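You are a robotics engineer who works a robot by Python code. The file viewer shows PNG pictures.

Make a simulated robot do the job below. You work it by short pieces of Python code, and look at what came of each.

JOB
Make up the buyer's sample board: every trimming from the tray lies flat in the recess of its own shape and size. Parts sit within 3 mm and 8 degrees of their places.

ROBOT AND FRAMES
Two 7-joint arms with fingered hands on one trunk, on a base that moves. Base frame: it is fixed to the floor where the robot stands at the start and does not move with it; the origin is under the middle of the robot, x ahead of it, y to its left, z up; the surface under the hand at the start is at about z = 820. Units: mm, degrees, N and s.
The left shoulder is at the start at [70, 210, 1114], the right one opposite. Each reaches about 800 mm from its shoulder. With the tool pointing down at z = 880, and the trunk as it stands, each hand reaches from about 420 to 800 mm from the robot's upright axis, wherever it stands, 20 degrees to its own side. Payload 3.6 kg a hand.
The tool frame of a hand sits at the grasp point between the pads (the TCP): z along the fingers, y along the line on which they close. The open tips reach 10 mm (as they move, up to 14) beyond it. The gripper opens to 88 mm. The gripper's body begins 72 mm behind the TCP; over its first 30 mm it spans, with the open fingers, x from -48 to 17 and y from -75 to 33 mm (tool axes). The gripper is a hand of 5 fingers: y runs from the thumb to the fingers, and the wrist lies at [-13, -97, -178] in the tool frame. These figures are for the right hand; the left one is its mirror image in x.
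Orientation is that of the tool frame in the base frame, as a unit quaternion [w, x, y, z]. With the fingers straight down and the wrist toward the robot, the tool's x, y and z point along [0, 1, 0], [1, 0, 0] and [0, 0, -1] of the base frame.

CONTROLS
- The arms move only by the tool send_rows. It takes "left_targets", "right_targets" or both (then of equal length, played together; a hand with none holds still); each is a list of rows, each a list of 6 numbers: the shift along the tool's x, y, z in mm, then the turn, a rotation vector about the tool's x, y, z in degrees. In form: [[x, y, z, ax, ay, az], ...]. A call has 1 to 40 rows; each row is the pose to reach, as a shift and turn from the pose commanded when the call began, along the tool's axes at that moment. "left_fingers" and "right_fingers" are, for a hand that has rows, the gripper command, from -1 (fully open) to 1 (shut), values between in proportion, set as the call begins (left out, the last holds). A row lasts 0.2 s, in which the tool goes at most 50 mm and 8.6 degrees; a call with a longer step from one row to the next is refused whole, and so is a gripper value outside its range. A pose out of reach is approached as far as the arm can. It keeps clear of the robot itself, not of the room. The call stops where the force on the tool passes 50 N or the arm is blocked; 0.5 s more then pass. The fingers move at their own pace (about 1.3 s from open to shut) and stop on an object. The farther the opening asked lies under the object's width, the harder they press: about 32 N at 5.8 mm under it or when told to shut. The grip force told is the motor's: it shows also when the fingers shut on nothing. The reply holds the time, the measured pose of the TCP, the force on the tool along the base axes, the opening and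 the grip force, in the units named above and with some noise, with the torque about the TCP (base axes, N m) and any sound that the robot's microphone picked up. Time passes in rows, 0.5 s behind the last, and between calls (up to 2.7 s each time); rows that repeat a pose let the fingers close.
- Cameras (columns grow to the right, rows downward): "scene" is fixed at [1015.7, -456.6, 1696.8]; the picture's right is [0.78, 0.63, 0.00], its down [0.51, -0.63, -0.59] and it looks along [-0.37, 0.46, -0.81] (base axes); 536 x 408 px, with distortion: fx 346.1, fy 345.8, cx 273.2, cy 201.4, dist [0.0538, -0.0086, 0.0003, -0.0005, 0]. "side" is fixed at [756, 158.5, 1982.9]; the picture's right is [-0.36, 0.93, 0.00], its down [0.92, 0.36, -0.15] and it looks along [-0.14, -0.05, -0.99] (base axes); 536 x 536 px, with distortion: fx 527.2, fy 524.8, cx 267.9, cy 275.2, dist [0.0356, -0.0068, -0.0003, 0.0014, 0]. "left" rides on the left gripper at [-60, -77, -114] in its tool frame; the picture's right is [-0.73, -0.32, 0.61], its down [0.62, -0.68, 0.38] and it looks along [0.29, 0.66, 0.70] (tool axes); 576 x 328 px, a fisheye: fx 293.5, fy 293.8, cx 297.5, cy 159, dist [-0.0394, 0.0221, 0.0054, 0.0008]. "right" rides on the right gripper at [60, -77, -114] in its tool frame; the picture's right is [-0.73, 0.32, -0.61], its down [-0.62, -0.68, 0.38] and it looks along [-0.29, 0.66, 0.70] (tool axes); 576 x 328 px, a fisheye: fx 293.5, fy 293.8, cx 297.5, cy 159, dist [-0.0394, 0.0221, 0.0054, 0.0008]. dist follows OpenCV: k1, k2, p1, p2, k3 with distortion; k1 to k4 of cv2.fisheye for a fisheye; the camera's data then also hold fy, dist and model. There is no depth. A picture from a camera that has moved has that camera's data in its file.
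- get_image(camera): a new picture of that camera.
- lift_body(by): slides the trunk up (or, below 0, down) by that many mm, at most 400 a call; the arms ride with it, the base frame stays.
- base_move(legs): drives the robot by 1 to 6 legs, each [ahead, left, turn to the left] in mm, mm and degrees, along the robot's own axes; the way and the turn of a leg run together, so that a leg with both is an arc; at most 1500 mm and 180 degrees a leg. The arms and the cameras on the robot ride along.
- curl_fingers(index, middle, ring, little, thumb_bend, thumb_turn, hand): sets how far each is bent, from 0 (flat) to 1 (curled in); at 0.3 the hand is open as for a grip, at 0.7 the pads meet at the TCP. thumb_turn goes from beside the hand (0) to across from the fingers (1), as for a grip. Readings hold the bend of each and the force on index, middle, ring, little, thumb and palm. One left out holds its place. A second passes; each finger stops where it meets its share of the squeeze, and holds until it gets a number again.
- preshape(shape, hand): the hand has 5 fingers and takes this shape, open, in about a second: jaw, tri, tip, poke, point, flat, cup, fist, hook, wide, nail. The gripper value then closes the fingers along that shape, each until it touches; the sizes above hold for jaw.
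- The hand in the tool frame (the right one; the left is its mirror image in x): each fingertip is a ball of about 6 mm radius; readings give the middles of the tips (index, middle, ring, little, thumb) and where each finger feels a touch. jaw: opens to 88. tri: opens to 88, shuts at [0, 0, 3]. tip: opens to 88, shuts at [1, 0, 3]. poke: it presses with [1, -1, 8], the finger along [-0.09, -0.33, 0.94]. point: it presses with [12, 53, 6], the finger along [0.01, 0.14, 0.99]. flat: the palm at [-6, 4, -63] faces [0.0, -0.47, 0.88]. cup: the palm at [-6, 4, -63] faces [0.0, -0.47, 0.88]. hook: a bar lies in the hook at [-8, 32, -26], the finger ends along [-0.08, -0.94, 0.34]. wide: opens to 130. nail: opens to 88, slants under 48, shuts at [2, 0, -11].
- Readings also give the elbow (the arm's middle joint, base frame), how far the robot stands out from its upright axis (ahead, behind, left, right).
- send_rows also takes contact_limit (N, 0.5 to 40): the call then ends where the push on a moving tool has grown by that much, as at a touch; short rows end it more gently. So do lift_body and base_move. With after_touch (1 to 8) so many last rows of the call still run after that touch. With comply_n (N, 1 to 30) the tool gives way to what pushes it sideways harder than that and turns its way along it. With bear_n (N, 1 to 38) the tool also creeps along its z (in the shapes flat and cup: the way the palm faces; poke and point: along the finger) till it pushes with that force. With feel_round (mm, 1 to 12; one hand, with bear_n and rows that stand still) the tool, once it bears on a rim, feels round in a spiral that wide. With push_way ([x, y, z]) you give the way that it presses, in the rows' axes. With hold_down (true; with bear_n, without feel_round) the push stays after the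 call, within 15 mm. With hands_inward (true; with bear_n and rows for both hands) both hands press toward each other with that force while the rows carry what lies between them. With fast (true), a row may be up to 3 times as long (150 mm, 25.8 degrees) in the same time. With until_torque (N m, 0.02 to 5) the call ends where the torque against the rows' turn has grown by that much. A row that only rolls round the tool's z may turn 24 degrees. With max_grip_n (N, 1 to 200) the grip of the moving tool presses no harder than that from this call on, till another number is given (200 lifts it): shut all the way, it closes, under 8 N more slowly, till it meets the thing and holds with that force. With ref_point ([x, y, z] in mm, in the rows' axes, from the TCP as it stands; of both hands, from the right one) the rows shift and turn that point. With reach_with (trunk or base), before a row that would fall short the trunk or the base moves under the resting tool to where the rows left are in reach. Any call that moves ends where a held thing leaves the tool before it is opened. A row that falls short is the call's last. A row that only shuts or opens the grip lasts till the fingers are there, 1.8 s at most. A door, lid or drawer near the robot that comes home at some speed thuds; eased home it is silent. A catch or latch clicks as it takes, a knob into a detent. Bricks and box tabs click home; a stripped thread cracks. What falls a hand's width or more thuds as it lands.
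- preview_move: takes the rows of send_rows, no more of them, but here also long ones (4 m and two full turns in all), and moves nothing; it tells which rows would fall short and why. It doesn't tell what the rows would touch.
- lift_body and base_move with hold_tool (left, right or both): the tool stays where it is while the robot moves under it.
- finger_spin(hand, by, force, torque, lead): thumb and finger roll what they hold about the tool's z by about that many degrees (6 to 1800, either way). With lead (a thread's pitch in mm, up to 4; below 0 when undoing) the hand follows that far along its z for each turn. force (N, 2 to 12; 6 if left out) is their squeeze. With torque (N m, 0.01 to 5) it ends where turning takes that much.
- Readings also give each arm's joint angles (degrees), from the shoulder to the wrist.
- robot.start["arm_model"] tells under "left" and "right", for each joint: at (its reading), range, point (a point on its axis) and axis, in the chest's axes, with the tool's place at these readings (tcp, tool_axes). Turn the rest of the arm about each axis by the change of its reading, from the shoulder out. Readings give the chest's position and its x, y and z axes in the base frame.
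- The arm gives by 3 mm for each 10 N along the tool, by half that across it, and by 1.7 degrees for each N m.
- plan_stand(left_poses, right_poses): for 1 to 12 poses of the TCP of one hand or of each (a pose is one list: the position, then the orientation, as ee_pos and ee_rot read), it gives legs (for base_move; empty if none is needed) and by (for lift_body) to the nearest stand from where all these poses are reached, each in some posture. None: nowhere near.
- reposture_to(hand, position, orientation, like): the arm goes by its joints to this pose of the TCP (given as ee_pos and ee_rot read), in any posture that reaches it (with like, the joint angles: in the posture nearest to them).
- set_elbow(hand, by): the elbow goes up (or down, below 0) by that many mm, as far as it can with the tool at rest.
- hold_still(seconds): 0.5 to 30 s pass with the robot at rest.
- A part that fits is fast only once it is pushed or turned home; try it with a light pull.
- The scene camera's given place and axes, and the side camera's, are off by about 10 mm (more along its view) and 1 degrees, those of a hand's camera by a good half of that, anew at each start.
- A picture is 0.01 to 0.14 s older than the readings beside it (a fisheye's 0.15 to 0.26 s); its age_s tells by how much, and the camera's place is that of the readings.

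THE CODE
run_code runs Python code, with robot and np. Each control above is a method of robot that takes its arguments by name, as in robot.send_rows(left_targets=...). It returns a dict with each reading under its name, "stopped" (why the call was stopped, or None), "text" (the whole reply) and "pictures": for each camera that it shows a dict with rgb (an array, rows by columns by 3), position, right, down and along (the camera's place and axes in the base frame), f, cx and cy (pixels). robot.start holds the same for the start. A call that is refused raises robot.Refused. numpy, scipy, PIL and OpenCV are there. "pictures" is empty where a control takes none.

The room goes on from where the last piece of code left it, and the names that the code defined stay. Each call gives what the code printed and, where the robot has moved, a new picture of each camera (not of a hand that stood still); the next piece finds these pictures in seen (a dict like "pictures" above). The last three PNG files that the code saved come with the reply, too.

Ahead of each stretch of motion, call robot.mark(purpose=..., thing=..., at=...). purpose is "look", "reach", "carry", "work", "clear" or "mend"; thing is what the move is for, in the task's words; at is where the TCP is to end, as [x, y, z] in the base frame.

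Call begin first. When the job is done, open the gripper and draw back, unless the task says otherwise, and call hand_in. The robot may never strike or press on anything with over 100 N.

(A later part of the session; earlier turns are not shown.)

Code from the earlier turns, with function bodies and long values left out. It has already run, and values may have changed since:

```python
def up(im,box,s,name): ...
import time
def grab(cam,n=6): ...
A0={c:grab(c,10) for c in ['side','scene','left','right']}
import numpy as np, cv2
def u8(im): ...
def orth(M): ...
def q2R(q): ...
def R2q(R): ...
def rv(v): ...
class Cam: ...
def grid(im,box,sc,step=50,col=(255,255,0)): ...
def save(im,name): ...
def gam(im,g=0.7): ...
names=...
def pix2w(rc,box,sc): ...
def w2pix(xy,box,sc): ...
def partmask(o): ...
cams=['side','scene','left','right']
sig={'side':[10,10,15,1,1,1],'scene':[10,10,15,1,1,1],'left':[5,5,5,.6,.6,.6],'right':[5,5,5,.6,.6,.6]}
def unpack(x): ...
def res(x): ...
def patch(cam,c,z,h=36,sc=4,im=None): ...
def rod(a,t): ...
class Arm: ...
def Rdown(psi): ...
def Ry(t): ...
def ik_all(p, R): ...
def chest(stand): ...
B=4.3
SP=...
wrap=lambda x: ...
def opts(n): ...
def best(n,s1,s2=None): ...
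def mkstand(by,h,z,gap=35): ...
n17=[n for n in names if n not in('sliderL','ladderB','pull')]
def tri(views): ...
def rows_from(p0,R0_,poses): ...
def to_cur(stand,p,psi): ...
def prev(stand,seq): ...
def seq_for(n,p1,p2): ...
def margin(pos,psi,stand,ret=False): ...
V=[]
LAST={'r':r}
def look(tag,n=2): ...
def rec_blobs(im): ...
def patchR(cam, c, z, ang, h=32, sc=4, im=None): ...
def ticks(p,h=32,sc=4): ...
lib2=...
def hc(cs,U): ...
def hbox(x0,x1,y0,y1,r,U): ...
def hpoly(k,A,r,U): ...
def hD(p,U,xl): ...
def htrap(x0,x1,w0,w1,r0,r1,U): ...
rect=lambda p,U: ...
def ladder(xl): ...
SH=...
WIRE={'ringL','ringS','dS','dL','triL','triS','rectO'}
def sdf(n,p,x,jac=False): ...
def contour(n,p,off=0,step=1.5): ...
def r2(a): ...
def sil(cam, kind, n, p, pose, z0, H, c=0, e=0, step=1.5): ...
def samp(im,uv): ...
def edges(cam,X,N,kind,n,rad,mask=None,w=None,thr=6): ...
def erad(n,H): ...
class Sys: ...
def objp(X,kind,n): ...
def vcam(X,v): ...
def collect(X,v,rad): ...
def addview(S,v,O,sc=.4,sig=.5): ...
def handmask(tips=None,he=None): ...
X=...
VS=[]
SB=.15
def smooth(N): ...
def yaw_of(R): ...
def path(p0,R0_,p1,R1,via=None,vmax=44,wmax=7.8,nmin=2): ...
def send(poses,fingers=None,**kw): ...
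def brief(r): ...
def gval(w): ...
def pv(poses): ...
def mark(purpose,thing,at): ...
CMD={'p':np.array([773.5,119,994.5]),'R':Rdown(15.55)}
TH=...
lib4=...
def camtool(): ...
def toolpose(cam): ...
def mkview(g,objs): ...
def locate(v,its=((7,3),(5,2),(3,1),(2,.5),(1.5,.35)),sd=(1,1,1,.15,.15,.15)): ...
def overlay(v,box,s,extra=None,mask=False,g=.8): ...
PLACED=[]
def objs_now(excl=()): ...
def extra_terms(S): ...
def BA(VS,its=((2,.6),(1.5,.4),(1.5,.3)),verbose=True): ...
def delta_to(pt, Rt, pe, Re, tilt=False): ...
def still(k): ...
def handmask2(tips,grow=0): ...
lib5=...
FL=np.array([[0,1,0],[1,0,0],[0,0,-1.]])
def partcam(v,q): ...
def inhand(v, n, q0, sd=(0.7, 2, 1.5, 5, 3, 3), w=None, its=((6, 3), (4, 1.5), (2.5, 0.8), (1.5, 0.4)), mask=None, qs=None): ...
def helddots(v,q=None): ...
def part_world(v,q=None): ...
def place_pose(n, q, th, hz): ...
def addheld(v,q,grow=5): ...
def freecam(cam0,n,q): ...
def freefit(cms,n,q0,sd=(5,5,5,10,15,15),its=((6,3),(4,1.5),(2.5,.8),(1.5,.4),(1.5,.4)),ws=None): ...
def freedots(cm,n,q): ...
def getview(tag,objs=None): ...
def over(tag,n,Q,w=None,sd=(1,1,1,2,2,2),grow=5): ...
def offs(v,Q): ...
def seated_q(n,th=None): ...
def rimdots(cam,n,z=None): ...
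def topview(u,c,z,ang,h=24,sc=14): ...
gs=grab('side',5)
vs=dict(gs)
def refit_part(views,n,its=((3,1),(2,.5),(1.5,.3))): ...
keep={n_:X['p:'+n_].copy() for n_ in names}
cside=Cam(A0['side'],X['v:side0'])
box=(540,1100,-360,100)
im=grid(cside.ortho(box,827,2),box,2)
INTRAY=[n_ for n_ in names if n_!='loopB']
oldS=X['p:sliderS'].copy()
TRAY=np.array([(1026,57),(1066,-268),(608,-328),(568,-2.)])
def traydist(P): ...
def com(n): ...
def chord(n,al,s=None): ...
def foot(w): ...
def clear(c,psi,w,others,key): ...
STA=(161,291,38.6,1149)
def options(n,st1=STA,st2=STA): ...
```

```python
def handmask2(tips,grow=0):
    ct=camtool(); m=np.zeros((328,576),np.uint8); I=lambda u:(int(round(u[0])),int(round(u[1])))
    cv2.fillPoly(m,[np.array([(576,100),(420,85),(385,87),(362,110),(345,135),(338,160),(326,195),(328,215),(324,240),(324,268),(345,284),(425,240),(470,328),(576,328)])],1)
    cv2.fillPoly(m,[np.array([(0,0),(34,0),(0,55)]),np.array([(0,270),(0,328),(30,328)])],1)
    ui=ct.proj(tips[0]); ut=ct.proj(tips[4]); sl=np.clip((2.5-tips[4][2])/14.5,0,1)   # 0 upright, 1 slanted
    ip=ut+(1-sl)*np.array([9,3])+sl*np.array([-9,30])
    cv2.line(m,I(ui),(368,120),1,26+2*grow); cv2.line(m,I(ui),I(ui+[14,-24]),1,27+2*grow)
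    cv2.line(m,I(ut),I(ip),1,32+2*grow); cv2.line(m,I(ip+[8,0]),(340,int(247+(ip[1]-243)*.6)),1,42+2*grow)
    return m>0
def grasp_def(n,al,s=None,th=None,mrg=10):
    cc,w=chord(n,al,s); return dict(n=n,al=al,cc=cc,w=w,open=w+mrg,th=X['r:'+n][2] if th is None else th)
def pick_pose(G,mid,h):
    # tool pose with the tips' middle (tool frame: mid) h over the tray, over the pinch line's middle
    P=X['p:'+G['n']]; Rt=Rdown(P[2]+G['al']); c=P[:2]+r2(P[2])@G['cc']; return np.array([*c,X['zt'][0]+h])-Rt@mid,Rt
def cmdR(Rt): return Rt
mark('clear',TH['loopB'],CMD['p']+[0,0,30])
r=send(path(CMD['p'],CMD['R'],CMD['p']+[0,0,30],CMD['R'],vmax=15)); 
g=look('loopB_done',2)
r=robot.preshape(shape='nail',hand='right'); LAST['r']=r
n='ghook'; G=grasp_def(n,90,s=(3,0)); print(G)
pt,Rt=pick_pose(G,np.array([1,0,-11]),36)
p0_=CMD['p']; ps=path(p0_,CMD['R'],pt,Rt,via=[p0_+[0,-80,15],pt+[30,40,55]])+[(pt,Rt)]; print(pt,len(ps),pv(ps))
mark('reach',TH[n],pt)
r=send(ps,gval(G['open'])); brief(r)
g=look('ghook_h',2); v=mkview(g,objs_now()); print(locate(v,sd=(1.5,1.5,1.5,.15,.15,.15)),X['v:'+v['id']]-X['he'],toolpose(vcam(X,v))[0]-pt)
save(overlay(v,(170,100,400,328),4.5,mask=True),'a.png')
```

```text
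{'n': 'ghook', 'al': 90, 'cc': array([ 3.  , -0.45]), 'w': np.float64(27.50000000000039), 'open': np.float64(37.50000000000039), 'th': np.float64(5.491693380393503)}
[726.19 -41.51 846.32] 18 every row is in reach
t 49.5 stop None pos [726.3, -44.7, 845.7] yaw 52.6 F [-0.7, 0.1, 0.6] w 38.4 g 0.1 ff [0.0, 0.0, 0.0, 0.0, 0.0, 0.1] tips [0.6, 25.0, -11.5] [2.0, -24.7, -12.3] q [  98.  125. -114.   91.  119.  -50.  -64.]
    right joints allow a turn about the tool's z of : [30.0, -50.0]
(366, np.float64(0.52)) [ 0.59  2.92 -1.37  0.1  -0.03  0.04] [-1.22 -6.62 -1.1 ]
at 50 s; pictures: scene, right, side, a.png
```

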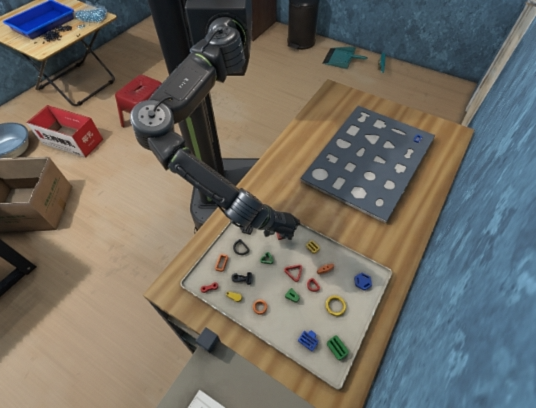

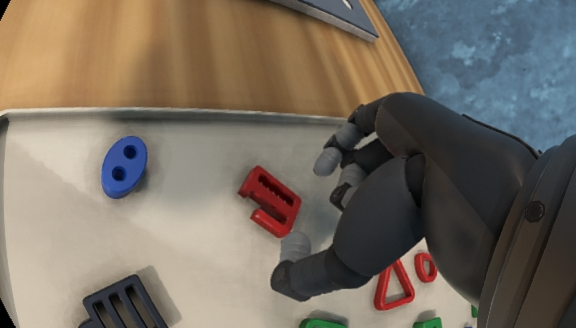

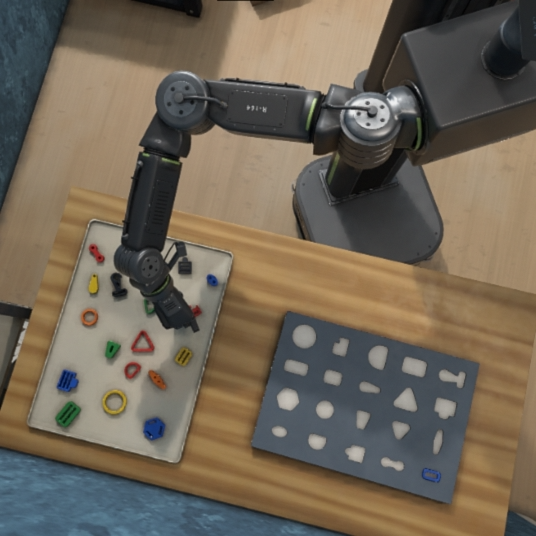

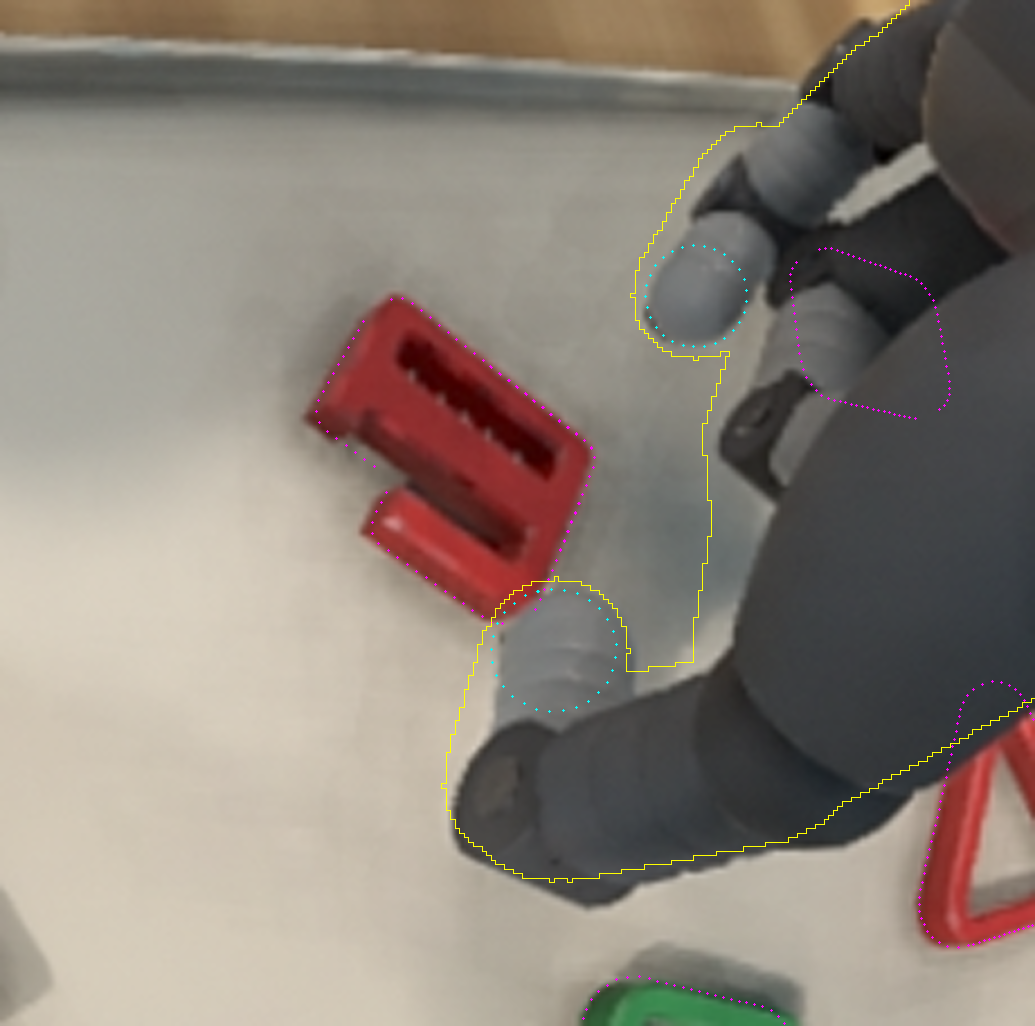

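```python
for n_ in names:
    X['t:'+n_]=X['s:'+n_].copy(); X['e:'+n_]=np.array([2.2 if n_ in WIRE else 1.])
def erad(n,H): return float(np.clip(X['e:'+n][0],.2,H/2))
SK=lambda kind,n:('s:' if kind=='r' else 't:')+n
src=lib2[lib2.index('def collect'):].replace("X['s:'+n]","X[SK(kind,n)]").replace("'s:'+n:Jp","SK(kind,n):Jp")
src=src.replace("else: Js['h:'+n]=np.c_[jz*(fr+(dz/H if n in WIRE else 0))+(ins/H if n in WIRE else 0),np.ones(len(r))]","else: Js['h:'+n]=np.c_[jz*fr,np.ones(len(r))]; Js['e:'+n]=(jz*dz+ins)/e")
exec(src)
exec(lib4[lib4.index('def overlay'):].replace("X['s:'+n]","X[SK(kind,n)]"))
exec(lib5.replace("X['s:'+n]","X['t:'+n]"))
def freefit(cms,n,q0,sd=(5,5,5,10,15,15),its=((6,3),(4,1.5),(2.5,.8),(1.5,.4),(1.5,.4)),ws=None,faronly=False):
    q0=np.array(q0,float); q=q0.copy(); H,c=X['h:'+n]; e=erad(n,H); p=X['t:'+n]
    for rad,sc_ in its:
        O=[]
        for k,(cm,mask) in enumerate(cms):
            cam=freecam(cm,n,q); P,N,fr,dz,ins=sil(cam,'p',n,p,np.zeros(3),0,H,c,e,step=1. if cm.model=='fisheye' else 2.5)
            ok,uv,s,g=edges(cam,P,N,'p',n,rad if cm.model=='fisheye' else min(rad,2),mask,w=ws)
            if faronly and cm.model=='fisheye': ok&=fr>.5
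            O.append((cm,uv[ok],(fr*H+dz)[ok],s[ok],ins[ok]))
        def f(q): return np.concatenate([(sdf(n,p,freecam(cm,n,q).hit(uv,z)[:,:2])[0]+c+ins)*s-.1 for cm,uv,z,s,ins in O if len(uv)])
        for it in range(3):
            r=f(q); J=np.stack([(f(q+np.eye(6)[i]*.02)-r)/.02 for i in range(6)],1); W=1/max(.7,sc_)**2/(1+(r/sc_)**2)
            A=(J*W[:,None]).T@J+np.diag(1/np.array(sd)**2); q=q-np.linalg.solve(A,(J*W[:,None]).T@r+(q-q0)/np.array(sd)**2)
    return q,np.sqrt(np.diag(np.linalg.inv(A))),len(r),round(1.48*np.median(np.abs(r)),2)
def freedots(cm,n,q):
    H,c=X['h:'+n]; cam=freecam(cm,n,q); return cam.proj(sil(cam,'p',n,X['t:'+n],np.zeros(3),0,H,c,erad(n,H))[0])
def BA(VS,its=((2,.6),(1.5,.4),(1.5,.3)),verbose=True):
    ids=[v['id'] for v in VS]
    for rad,sc_ in its:
        OO=[collect(X,v,rad) for v in VS]
        for it in range(2):
            S=Sys(X,[k for k in X if not k.startswith('v:') or k[2:] in ids])
            rs=[addview(S,v,O,sc_) for v,O in zip(VS,OO)]
            for v in VS:
                k='v:'+v['id']
                if v['cam']=='right': S.add(X[k]-X['he'],{k:np.eye(6),'he':-np.eye(6)},1/np.array([1.3,1.3,1.3,.15,.15,.15])**2*v.get('pw',1))
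                else: S.prior(k,0,sig[v['cam']])
            S.prior('he',0,sig['right']); S.prior('D',2.5,1); S.prior('c',1,.5); tr=extra_terms(S)
            for c in cams: S.prior('eb:'+c,0,.2)
            for n in names:
                m=len(X['s:'+n]); S.prior('s:'+n,np.array(SH[n][1]),1.5); S.prior('h:'+n,np.array([7,1]),[3,2]); S.prior('e:'+n,2.2 if n in WIRE else 1.,.5)
                S.add(X['t:'+n]-X['s:'+n],{'t:'+n:np.eye(m),'s:'+n:-np.eye(m)},np.ones(m)/.6**2)
                S.add(X['h:'+n][1:]-X['c'],{'h:'+n:[[0,1]],'c':[[-1]]},np.array([1/.2**2]))
                S.add(X['r:'+n][2:]-X['B']-(SP[n][1]-B),{'r:'+n:[[0,0,1]],'B':[[-1]]},np.array([1/SB**2]))
                S.prior('p:'+n,X['p:'+n],[3,3,3])
            S.solve()
    if verbose:
        print([(v['id'],len(r),float(round(1.48*np.median(np.abs(r)),2))) for v,r in zip(VS,rs) if len(r)][-4:])
        print(*['%s %s'%(k,X[k]) for k in ['he','zb','D','zt','c','B']])
    return S
def bbox(n,kind):
    U=np.array([[1,0],[-1,0],[0,1],[0,-1.]]); h=np.max(SH[n][0](X[SK(kind,n)],U),0)-(X['h:'+n][1] if kind=='p' else 0); return h
def cen_off(n):
    if n in('triL','triS','hex'): return np.zeros(2)
    d=bbox(n,'r')-bbox(n,'p'); return np.array([d[0]-d[1],d[2]-d[3]])/2
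_hm=handmask2
def handmask2(tips,grow=0):
    m=_hm(tips,grow+1).astype(np.uint8); ct=camtool(); ut=ct.proj(tips[4]); sl=np.clip((2.5-tips[4][2])/14.5,0,1); ip=ut+(1-sl)*np.array([9,3])+sl*np.array([-9,30])
    if sl>.3: cv2.line(m,(int(ip[0]+14),int(ip[1]+10)),(352,268),1,42)
    return m>0
# the G-hook may have been turned a little by the first touch: older views of it are dropped
for u in VS:
    if u['id'] in('side0','scene0','left0','right0','nail_open','loopB_h'): u['objs']=[o for o in u['objs'] if o!=('p','ghook')]
vs['objs']=[('p',k) for k in INTRAY]+[('r',k) for k in ('ringL','rectO','hex','oval','sliderS','ringS','dS','ladderK')]; VS.append(vs)
g=look('ghook_h2',2); print(g['position'],V[-2]['position']); v=mkview(g,objs_now()); print(locate(v,sd=(1.5,1.5,1.5,.15,.15,.15)),X['v:'+v['id']]-X['he']); VS.append(v)
t=time.time(); S=BA(VS); print(time.time()-t)
for k in ('ghook','oval','loopB','ladderK','triL'): print(k,X['p:'+k],X['h:'+k],X['e:'+k],X['t:'+k]-X['s:'+k],bbox(k,'r')-bbox(k,'p'))
save(overlay(v,(70,120,320,328),5),'a.png')
```

```text
[630.3 -70.  958.6] [630.3 -70.  958.6]
(362, np.float64(0.53)) [ 0.65  2.79 -1.47  0.04 -0.02  0.07]
[('loopB_p1', 191, 0.15), ('loopB_drop', 438, 0.12), ('side1', 1327, 0.18), ('ghook_h2', 370, 0.14)]
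he [-0.92  0.52 -1.7  -0.86  0.17  0.31] zb [835.38] D [2.51] zt [822.38] c [0.58] B [5.48]
7.386106014251709
ghook [721.98 -38.12 -37.55] [7.62 0.68] [0.95] [-0.03 -0.06 -0.1   0.32 -0.38] [0.71 0.68 0.68 1.  ]
oval [641.77 -22.11  63.88] [10.2   0.57] [1.04] [ 0.11 -0.05] [0.46 0.46 0.63 0.63]
loopB [765.99 -17.62 101.94] [7.28 0.61] [1.06] [-0.08 -0.13 -0.1 ] [0.69 0.69 0.74 0.74]
ladderK [ 634.8   -89.34 -158.3 ] [8.41 0.57] [1.13] [ 0.06 -0.28 -0.15  0.22  0.07 -0.14] [0.36 0.57 0.86 0.86]
triL [ 821.69 -110.14   81.85] [8.06 0.58] [1.92] [ 0.03 -0.02] [0.5  0.55 0.51 0.51]
at 50 s; pictures: a.png
```

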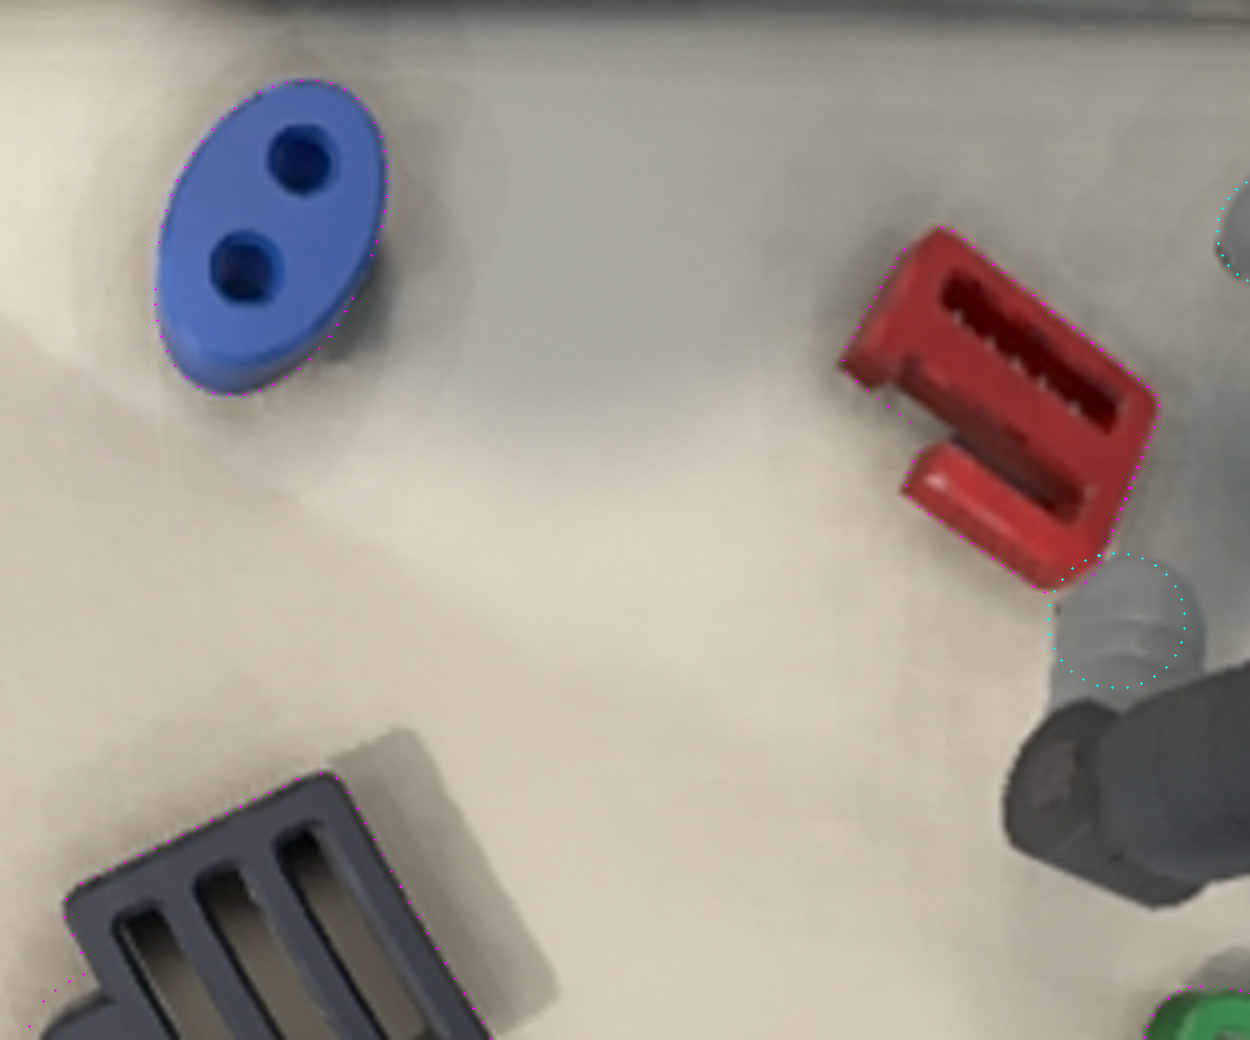

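```python
G=grasp_def(n,90,s=(3,0)); pe,Re=toolpose(vcam(X,v))
pt,Rt=pick_pose(G,np.array([.7,0.5,-4.5]),3.0); p1,R1=delta_to(pt,Rt,pe,Re); print(pt,p1-CMD['p'])
mark('reach',TH[n],pt)
r=send(path(CMD['p'],CMD['R'],p1,R1,via=[[*p1[:2],p1[2]+16]],vmax=12)); brief(r)
z0_=r['right_ee_pos'][2]
r=send(still(3),bear_n=3); brief(r)
g=look('ghook_t',2); v=mkview(g,objs_now()); print(locate(v,sd=(1.5,1.5,1.5,.15,.15,.15)),toolpose(vcam(X,v))[0]-[*pt[:2],X['zt'][0]])
save(overlay(v,(220,120,400,320),5),'a.png')
```

```text
[724.39 -41.05 820.88] [ -0.92   6.05 -24.09]
t 50.7 stop None pos [723.2, -38.7, 823.3] yaw 52.4 F [0.4, -0.5, 1.2] w 38.4 g 0.1 ff [0.0, 0.0, 0.1, 0.0, 0.0, 0.0] tips [0.6, 25.0, -11.5] [2.0, -24.7, -12.3] q [ 100.  124. -119.   90.  120.  -47.  -65.]
    right joints allow a turn about the tool's z of : [20.0, -60.0]
t 51.9 stop None pos [724.1, -38.5, 819.2] yaw 52.4 F [0.0, 0.6, -1.3] w 38.4 g 0.1 ff [0.0, 0.1, 0.0, 0.0, 0.0, 0.1] tips [0.6, 25.0, -11.5] [2.0, -24.7, -12.3] q [ 100.  124. -120.   90.  120.  -47.  -66.]
    left_mean force : [0.26, -0.15, 0.27]
    right_mean force : [0.0, 0.03, -0.11]
    right joints allow a turn about the tool's z of : [20.0, -60.0]
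(228, np.float64(0.15)) [-1.01 -0.06 -3.31]
at 52 s; pictures: scene, right, side, a.png
```

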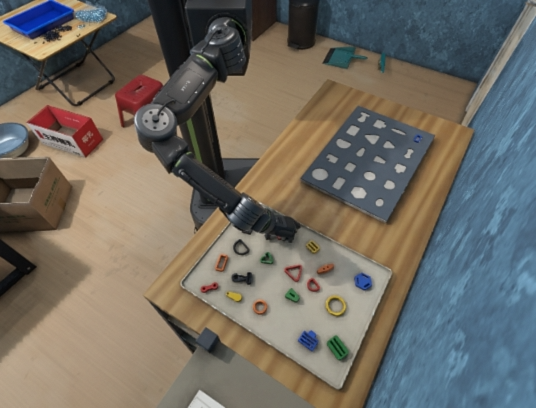

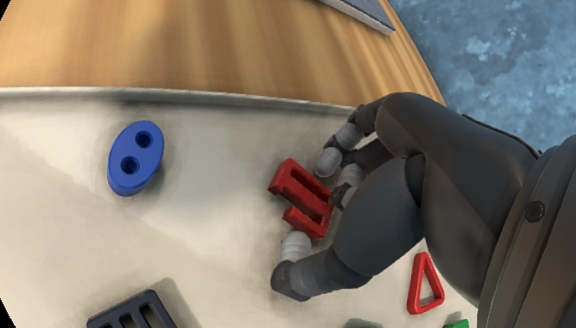

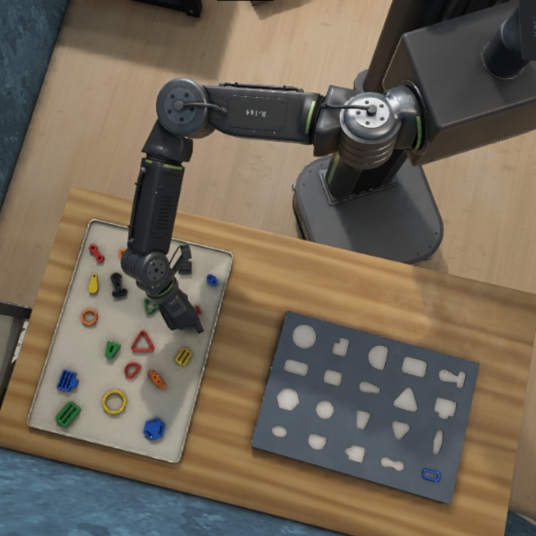

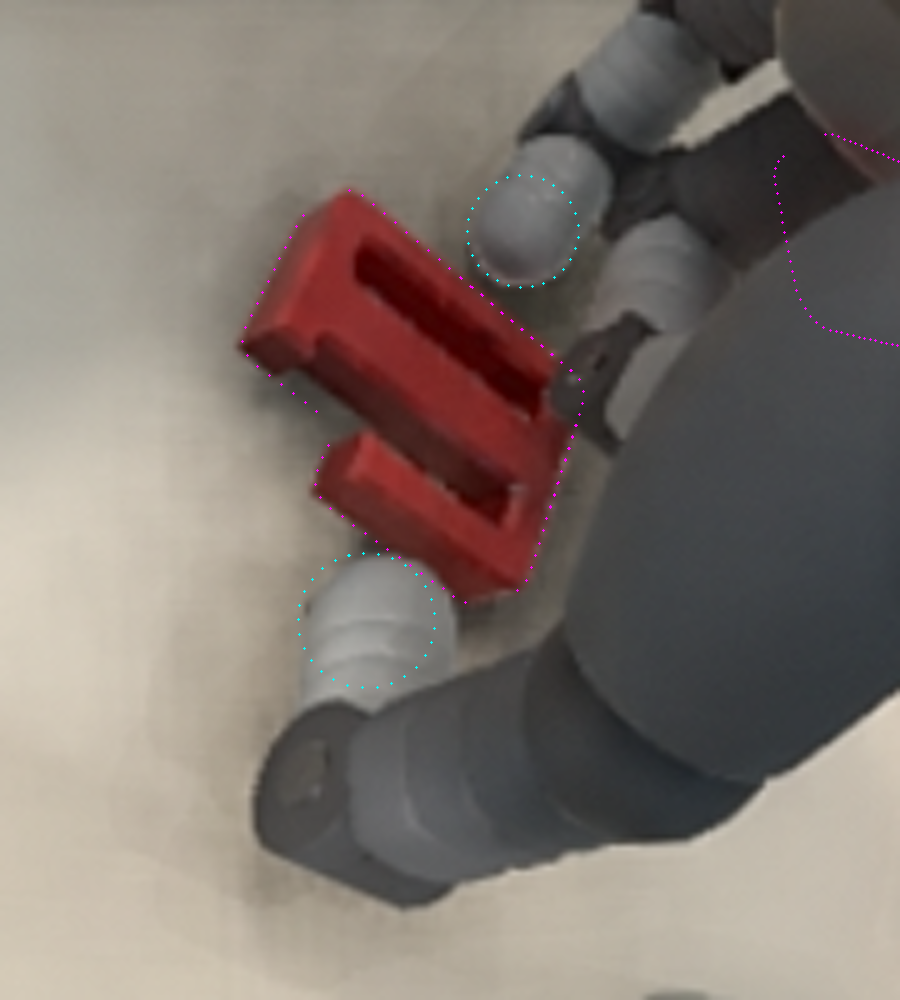

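```python
r=send(still(5),bear_n=3); brief(r)
g=look('ghook_t2',1); v=mkview(g,objs_now()); print(locate(v,sd=(1.5,1.5,1.5,.15,.15,.15)),toolpose(vcam(X,v))[0]-[*pt[:2],X['zt'][0]]); vt=v
if max(r['right_finger forces'])>0.6:
    r=send(still(1),1.0,bear_n=3,max_grip_n=5); brief(r)
    g=look('ghook_c',2); v=mkview(g,objs_now([n])); print(locate(v,sd=(1.5,1.5,1.5,.15,.15,.15))); pe,Re=toolpose(vcam(X,v)); print(pe-[*pt[:2],X['zt'][0]])
    q0=[*(FL@Re.T@(np.array([*X['p:'+n][:2],X['zt'][0]+X['h:'+n][0]/2])-pe)),wrap(X['p:'+n][2]-yaw_of(Re)),0,0]; print(np.array(q0))
    print(inhand(v,n,q0,sd=(3,2,2,5,4,4)))
    save(np.hstack([overlay(vt,(240,130,380,310),5),overlay(v,(240,130,380,310),5,extra=[(helddots(v),(255,255,0))])]),'a.png')
```

```text
t 53.1 stop None pos [723.3, -38.2, 820.0] yaw 52.4 F [0.3, -0.8, 3.8] w 38.2 g 0.0 ff [3.4, 0.0, 0.1, 0.0, 0.0, 0.0] tips [0.6, 25.0, -11.5] [2.0, -24.7, -12.3] q [ 101.  124. -120.   90.  120.  -46.  -66.]
    left_mean force : [-0.18, 0.17, -0.03]
    right_mean force : [0.5, -0.05, 2.25]
    right_touch : [[3.7, 21.5, -5.0], None, None, None, None]
    right joints allow a turn about the tool's z of : [20.0, -60.0]
(225, np.float64(0.18)) [-0.62  1.15 -3.81]
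t 55.0 stop None pos [722.8, -38.7, 819.8] yaw 52.4 F [-0.2, -0.3, 4.3] w 23.7 g 4.7 ff [8.5, 0.0, 0.0, 0.1, 7.3, 0.0] tips [2.1, 17.6, -11.2] [2.2, -19.5, -10.8] q [ 101.  124. -120.   90.  120.  -47.  -66.]
    right_touch : [[1.2, 13.5, -7.9], None, None, None, [0.4, -15.2, -9.9]]
    right joints allow a turn about the tool's z of : [20.0, -60.0]
(174, np.float64(0.17))
[-1.07  0.63 -4.06]
[  1.04   2.47   7.86 -90.13   0.     0.  ]
(array([  0.5 ,   3.3 ,   8.16, -89.75,   0.64,   0.2 ]), array([0.94, 0.44, 1.18, 1.31, 1.67, 1.52]), 47, np.float64(0.21))
at 55 s; pictures: scene, right, side, a.png
```

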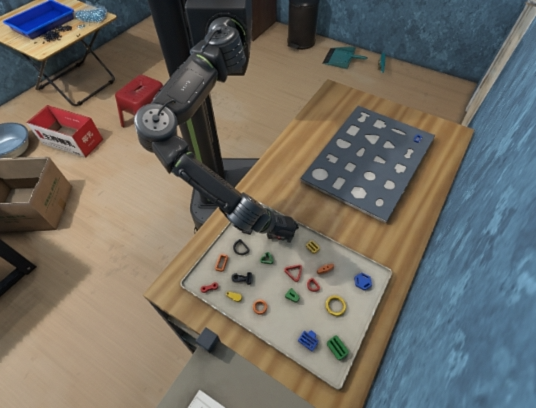

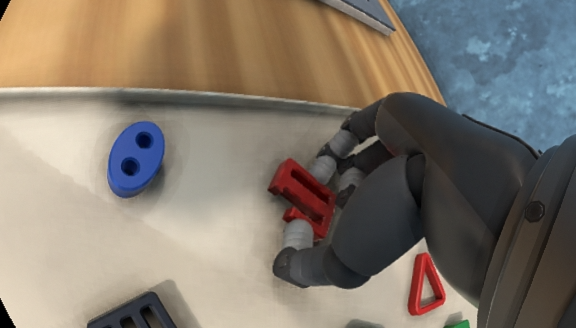

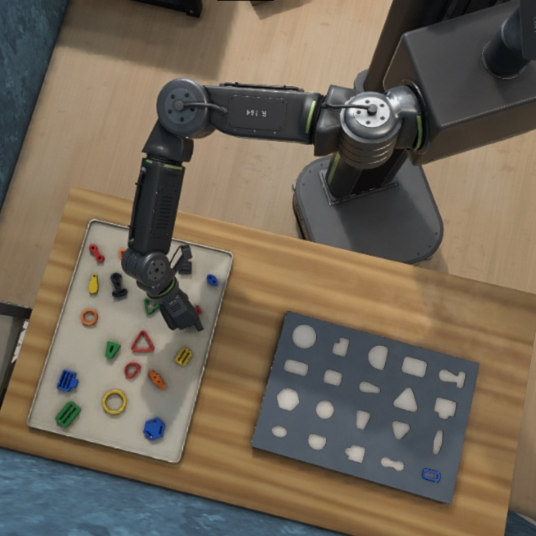

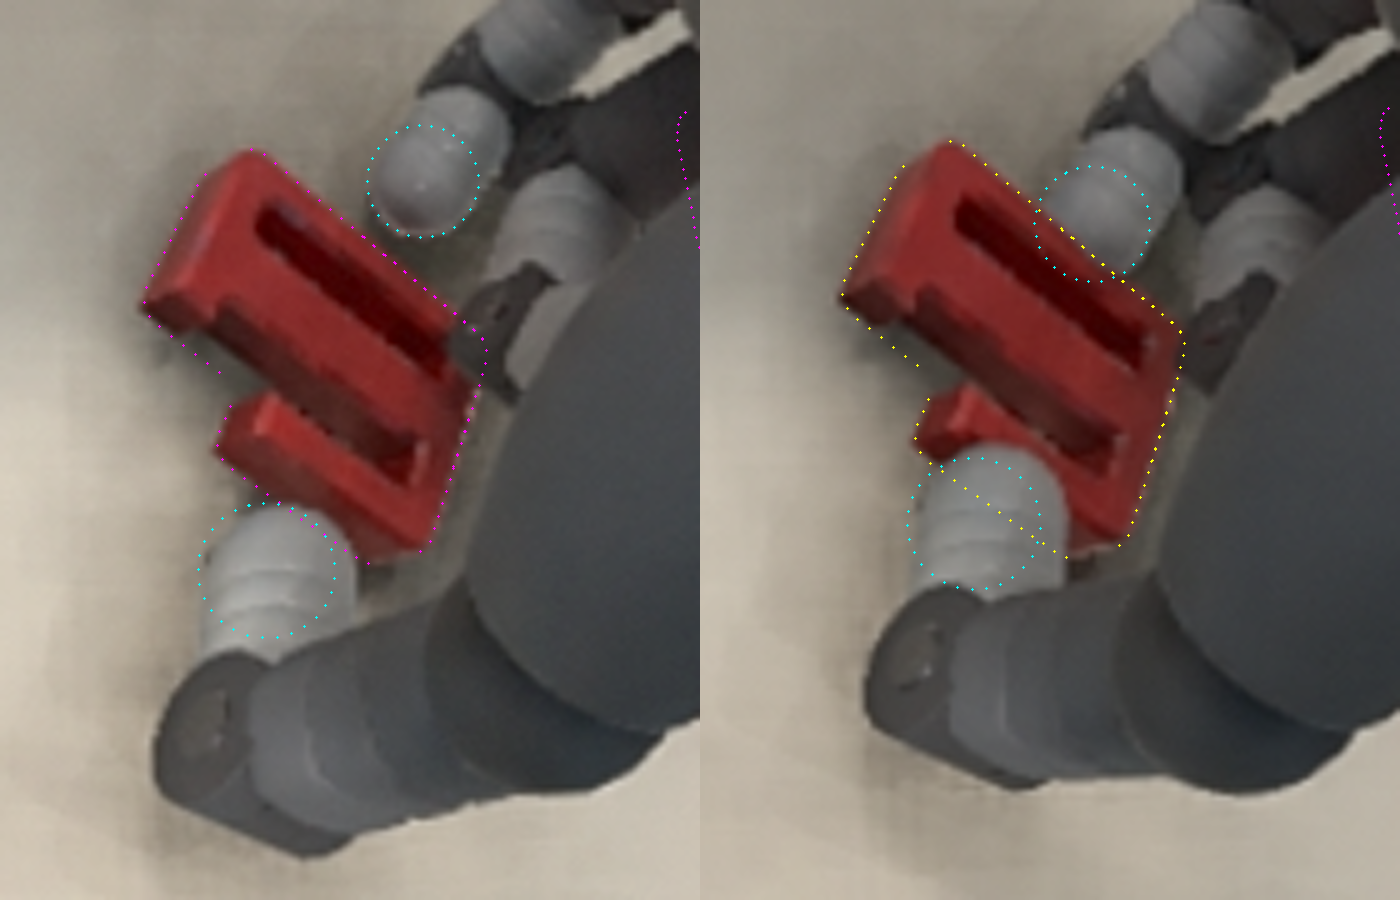

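```python
VS.append(vt); vc=v; INTRAY.remove(n); CMD['p']=pe.copy()
mark('carry',TH[n],CMD['p']+[0,0,22])
r=send([(CMD['p']+[0,0,z],CMD['R']) for z in (6,14,22,22)]); brief(r)
g=look('ghook_l',2); v=mkview(g,objs_now()); v['held']=n; addheld(v,vc['q']); print(locate(v,sd=(1.5,1.5,1.5,.15,.15,.15)))
print(inhand(v,n,vc['q'],sd=(2,2,2,5,4,4),mask=v['hmask']))
save(np.hstack([overlay(u,(250,140,360,270),6,extra=[(helddots(u),(255,255,0))]) for u in (vc,v)]),'a.png')
```

```text
t 56.2 stop None pos [725.1, -37.0, 840.1] yaw 52.4 F [-0.2, 0.5, -0.1] w 22.6 g 4.8 ff [5.1, 0.0, 0.1, 0.0, 5.3, 0.0] tips [1.7, 17.2, -9.6] [2.2, -19.5, -10.8] q [  98.  125. -116.   92.  119.  -49.  -63.]
    right_touch : [[1.9, 13.6, -9.6], None, None, None, [0.7, -15.0, -10.8]]
    right joints allow a turn about the tool's z of : [30.0, -50.0]
(234, np.float64(0.15))
(array([  0.69,   2.86,   7.69, -90.7 ,  -0.32,   0.84]), array([0.89, 0.43, 1.12, 1.23, 1.58, 1.54]), 44, np.float64(0.13))
at 56 s; pictures: scene, right, side, a.png
```

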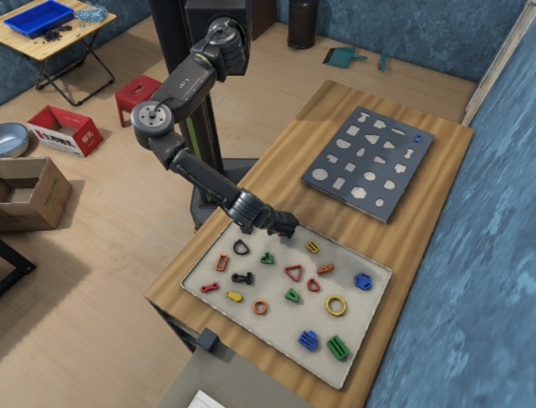

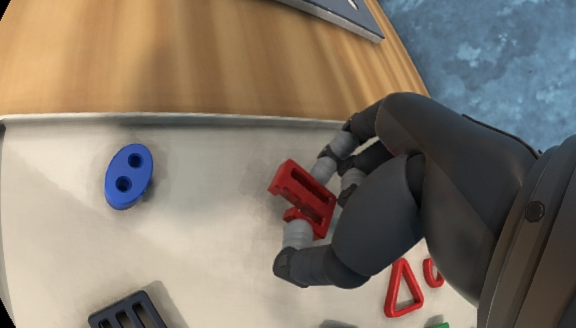

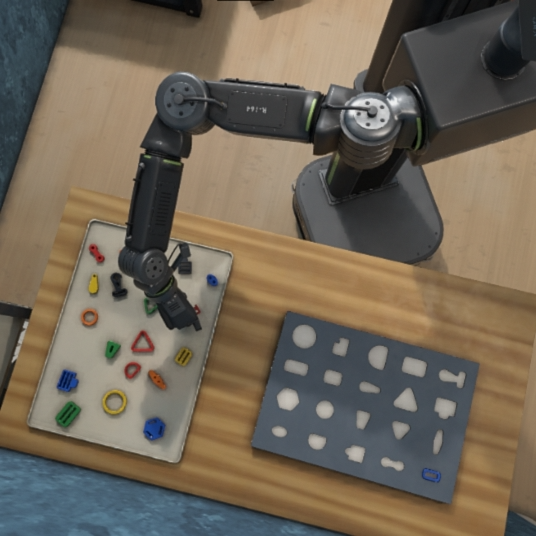

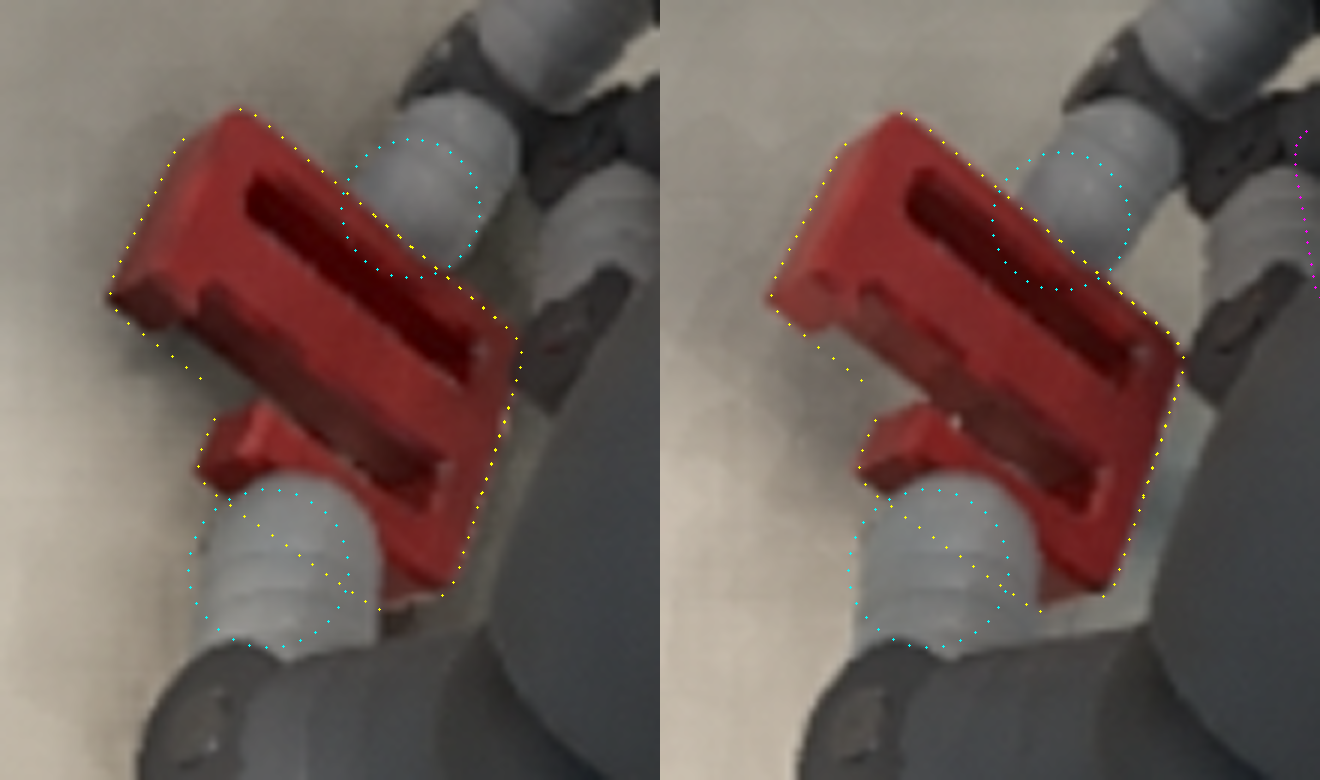

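```python
w0=r['right_grip_width']; r=robot.hold_still(seconds=1.5); LAST['r']=r; print(w0,r['right_grip_width'],r['right_touch'])
def place_pose(n,q,th,hz):
    psi=th-q[3]; Rt=Rdown(psi); c=np.array([*(X['r:'+n][:2]+r2(th)@cen_off(n)),X['zb'][0]+hz+X['h:'+n][0]/2]); return c-Rt@FL@q[:3],Rt
def offs(v,Q):
    n=v['held']; pw,Rw=part_world(v,Q); th=np.degrees(np.arctan2(Rw[1,0],Rw[0,0])); sym=SP[n][2]
    da=0 if n.startswith('ring') else (th-X['r:'+n][2]+sym/2)%sym-sym/2
    return np.array([*(pw[:2]-X['r:'+n][:2]-r2(th)@cen_off(n)),pw[2]-X['h:'+n][0]/2-X['zb'][0],da])
def sync(v):
    pe,Re=toolpose(vcam(X,v)); CMD['p']=pe.copy(); return pe,Re
if r['right_grip_width']>w0-.5:
    Q=v['q']; pe,Re=sync(v); pt,Rt=place_pose(n,Q,G['th'],16)
    p0_=CMD['p']; ps=path(p0_,CMD['R'],pt,Rt,via=[p0_+[25,40,35],pt+[45,-70,30]],vmax=40)+[(pt,Rt)]; ok=pv(ps); print(pt,yaw_of(Rt),len(ps),ok)
    if ok.startswith('every'):
        mark('carry',TH[n],pt)
        r=send(ps); brief(r)
        v=over('ghook_ph',n,Q,w=(-1,1,0)); print(offs(v,Q),offs(v,v['q']))
        save(overlay(v,(200,120,380,328),5,extra=[(helddots(v),(255,255,0))]),'a.png')
```

```text
22.6 22.6 [[2.5, 13.3, -9.8], None, None, None, [1.7, -15.2, -11.1]]
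[680.47 287.26 847.5 ] 96.18482503018205 13 every row is in reach
t 60.7 stop None pos [680.7, 289.1, 847.8] yaw 96.2 F [0.6, 0.1, 0.3] w 22.8 g 4.4 ff [5.2, 0.0, 0.0, 0.1, 5.3, 0.0] tips [1.7, 17.2, -9.6] [-0.2, -19.2, -11.3] q [  88.   88. -111.  115.  107.  -39.  -46.]
    right_touch : [[1.3, 14.4, -10.6], None, None, None, [-0.4, -13.6, -11.5]]
    right joints allow a turn about the tool's z of : [110.0, -110.0]
loc (500, np.float64(0.22)) [-0.89  3.16 -1.34  0.09  0.15  0.07] inhand [  0.44   2.06   7.91 -88.5   -1.33   1.65] (42, np.float64(0.24))
[ 0.25 -2.29 16.39 -0.06] [ 1.06 -2.46 16.61  2.16]
at 61 s; pictures: scene, right, side, a.png
```

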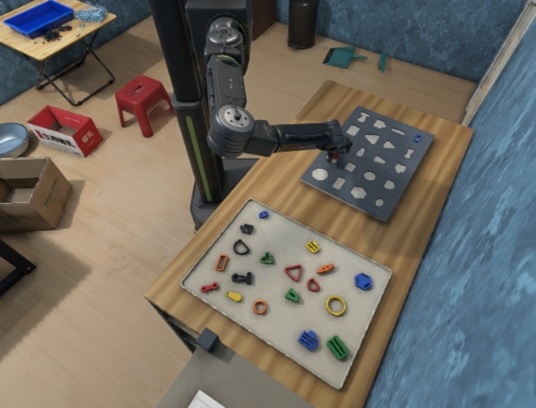

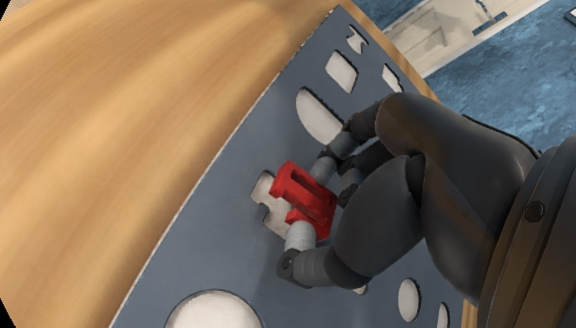

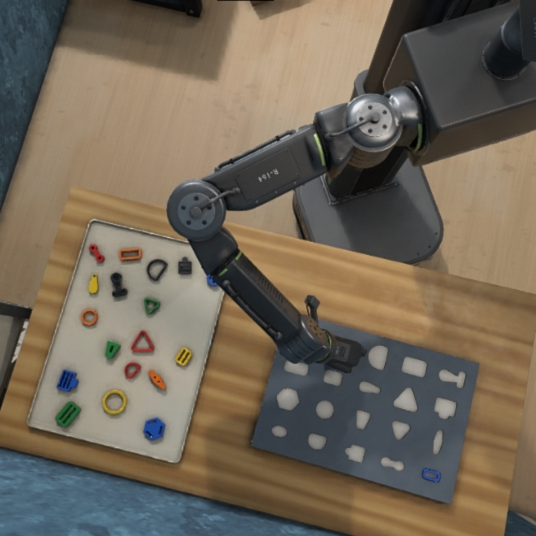

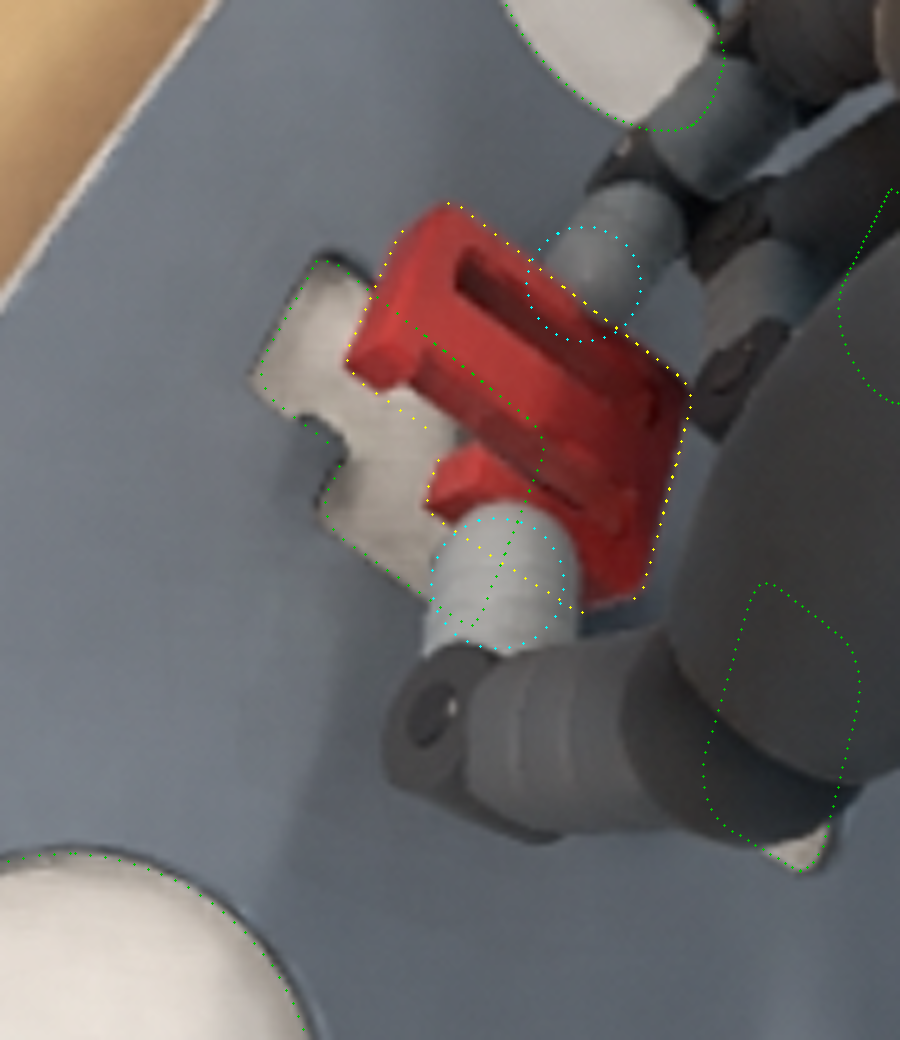

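```python
VS.append(v); v['objs']=[o for o in v['objs'] if o[0]=='r']
def correct(v,Q,hz,gain=1.):
    # shift and turn about the held part's middle so that it comes over the recess, underside hz over the board
    pe,Re=sync(v); o=offs(v,Q); pw,_=part_world(v,Q); Rz=rv([0,0,-o[3]*gain])
    p1=pw+Rz@(pe-pw)-np.array([o[0]*gain,o[1]*gain,o[2]-hz]); return p1,Rz@CMD['R']
Q=v['q']; p1,R1=correct(v,Q,1.5); print(p1-CMD['p'])
mark('carry',TH[n],p1)
r=send(path(CMD['p'],CMD['R'],p1,R1,via=[[*p1[:2],p1[2]+7]],vmax=8)+[(p1,R1)]); brief(r)
v=over('ghook_p1',n,Q,w=(-1,1,0)); print(offs(v,Q),offs(v,v['q']))
save(overlay(v,(240,130,370,290),6,extra=[(helddots(v),(255,255,0))]),'a.png')
```

```text
[ -1.07   2.38 -15.11]
t 62.4 stop None pos [679.6, 292.0, 833.9] yaw 94.2 F [-0.7, 0.3, 1.6] w 22.4 g 5.1 ff [7.1, 0.1, 0.0, 0.0, 5.7, 0.1] tips [1.7, 17.2, -9.6] [1.2, -18.8, -11.3] q [  86.   87. -112.  114.  106.  -35.  -44.]
    right_touch : [[2.0, 13.2, -9.5], None, None, None, [0.8, -15.9, -10.9]]
    right joints allow a turn about the tool's z of : [10.0, -130.0]
loc (475, np.float64(0.22)) [-1.74  2.41 -2.48  0.14 -0.03  0.15] inhand [  0.65   2.49   7.77 -89.74  -1.63   0.72] (42, np.float64(0.09))
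[0.51 0.3  1.64 0.33] [ 0.07  0.48  1.5  -0.92]
at 62 s; pictures: scene, right, side, a.png
```

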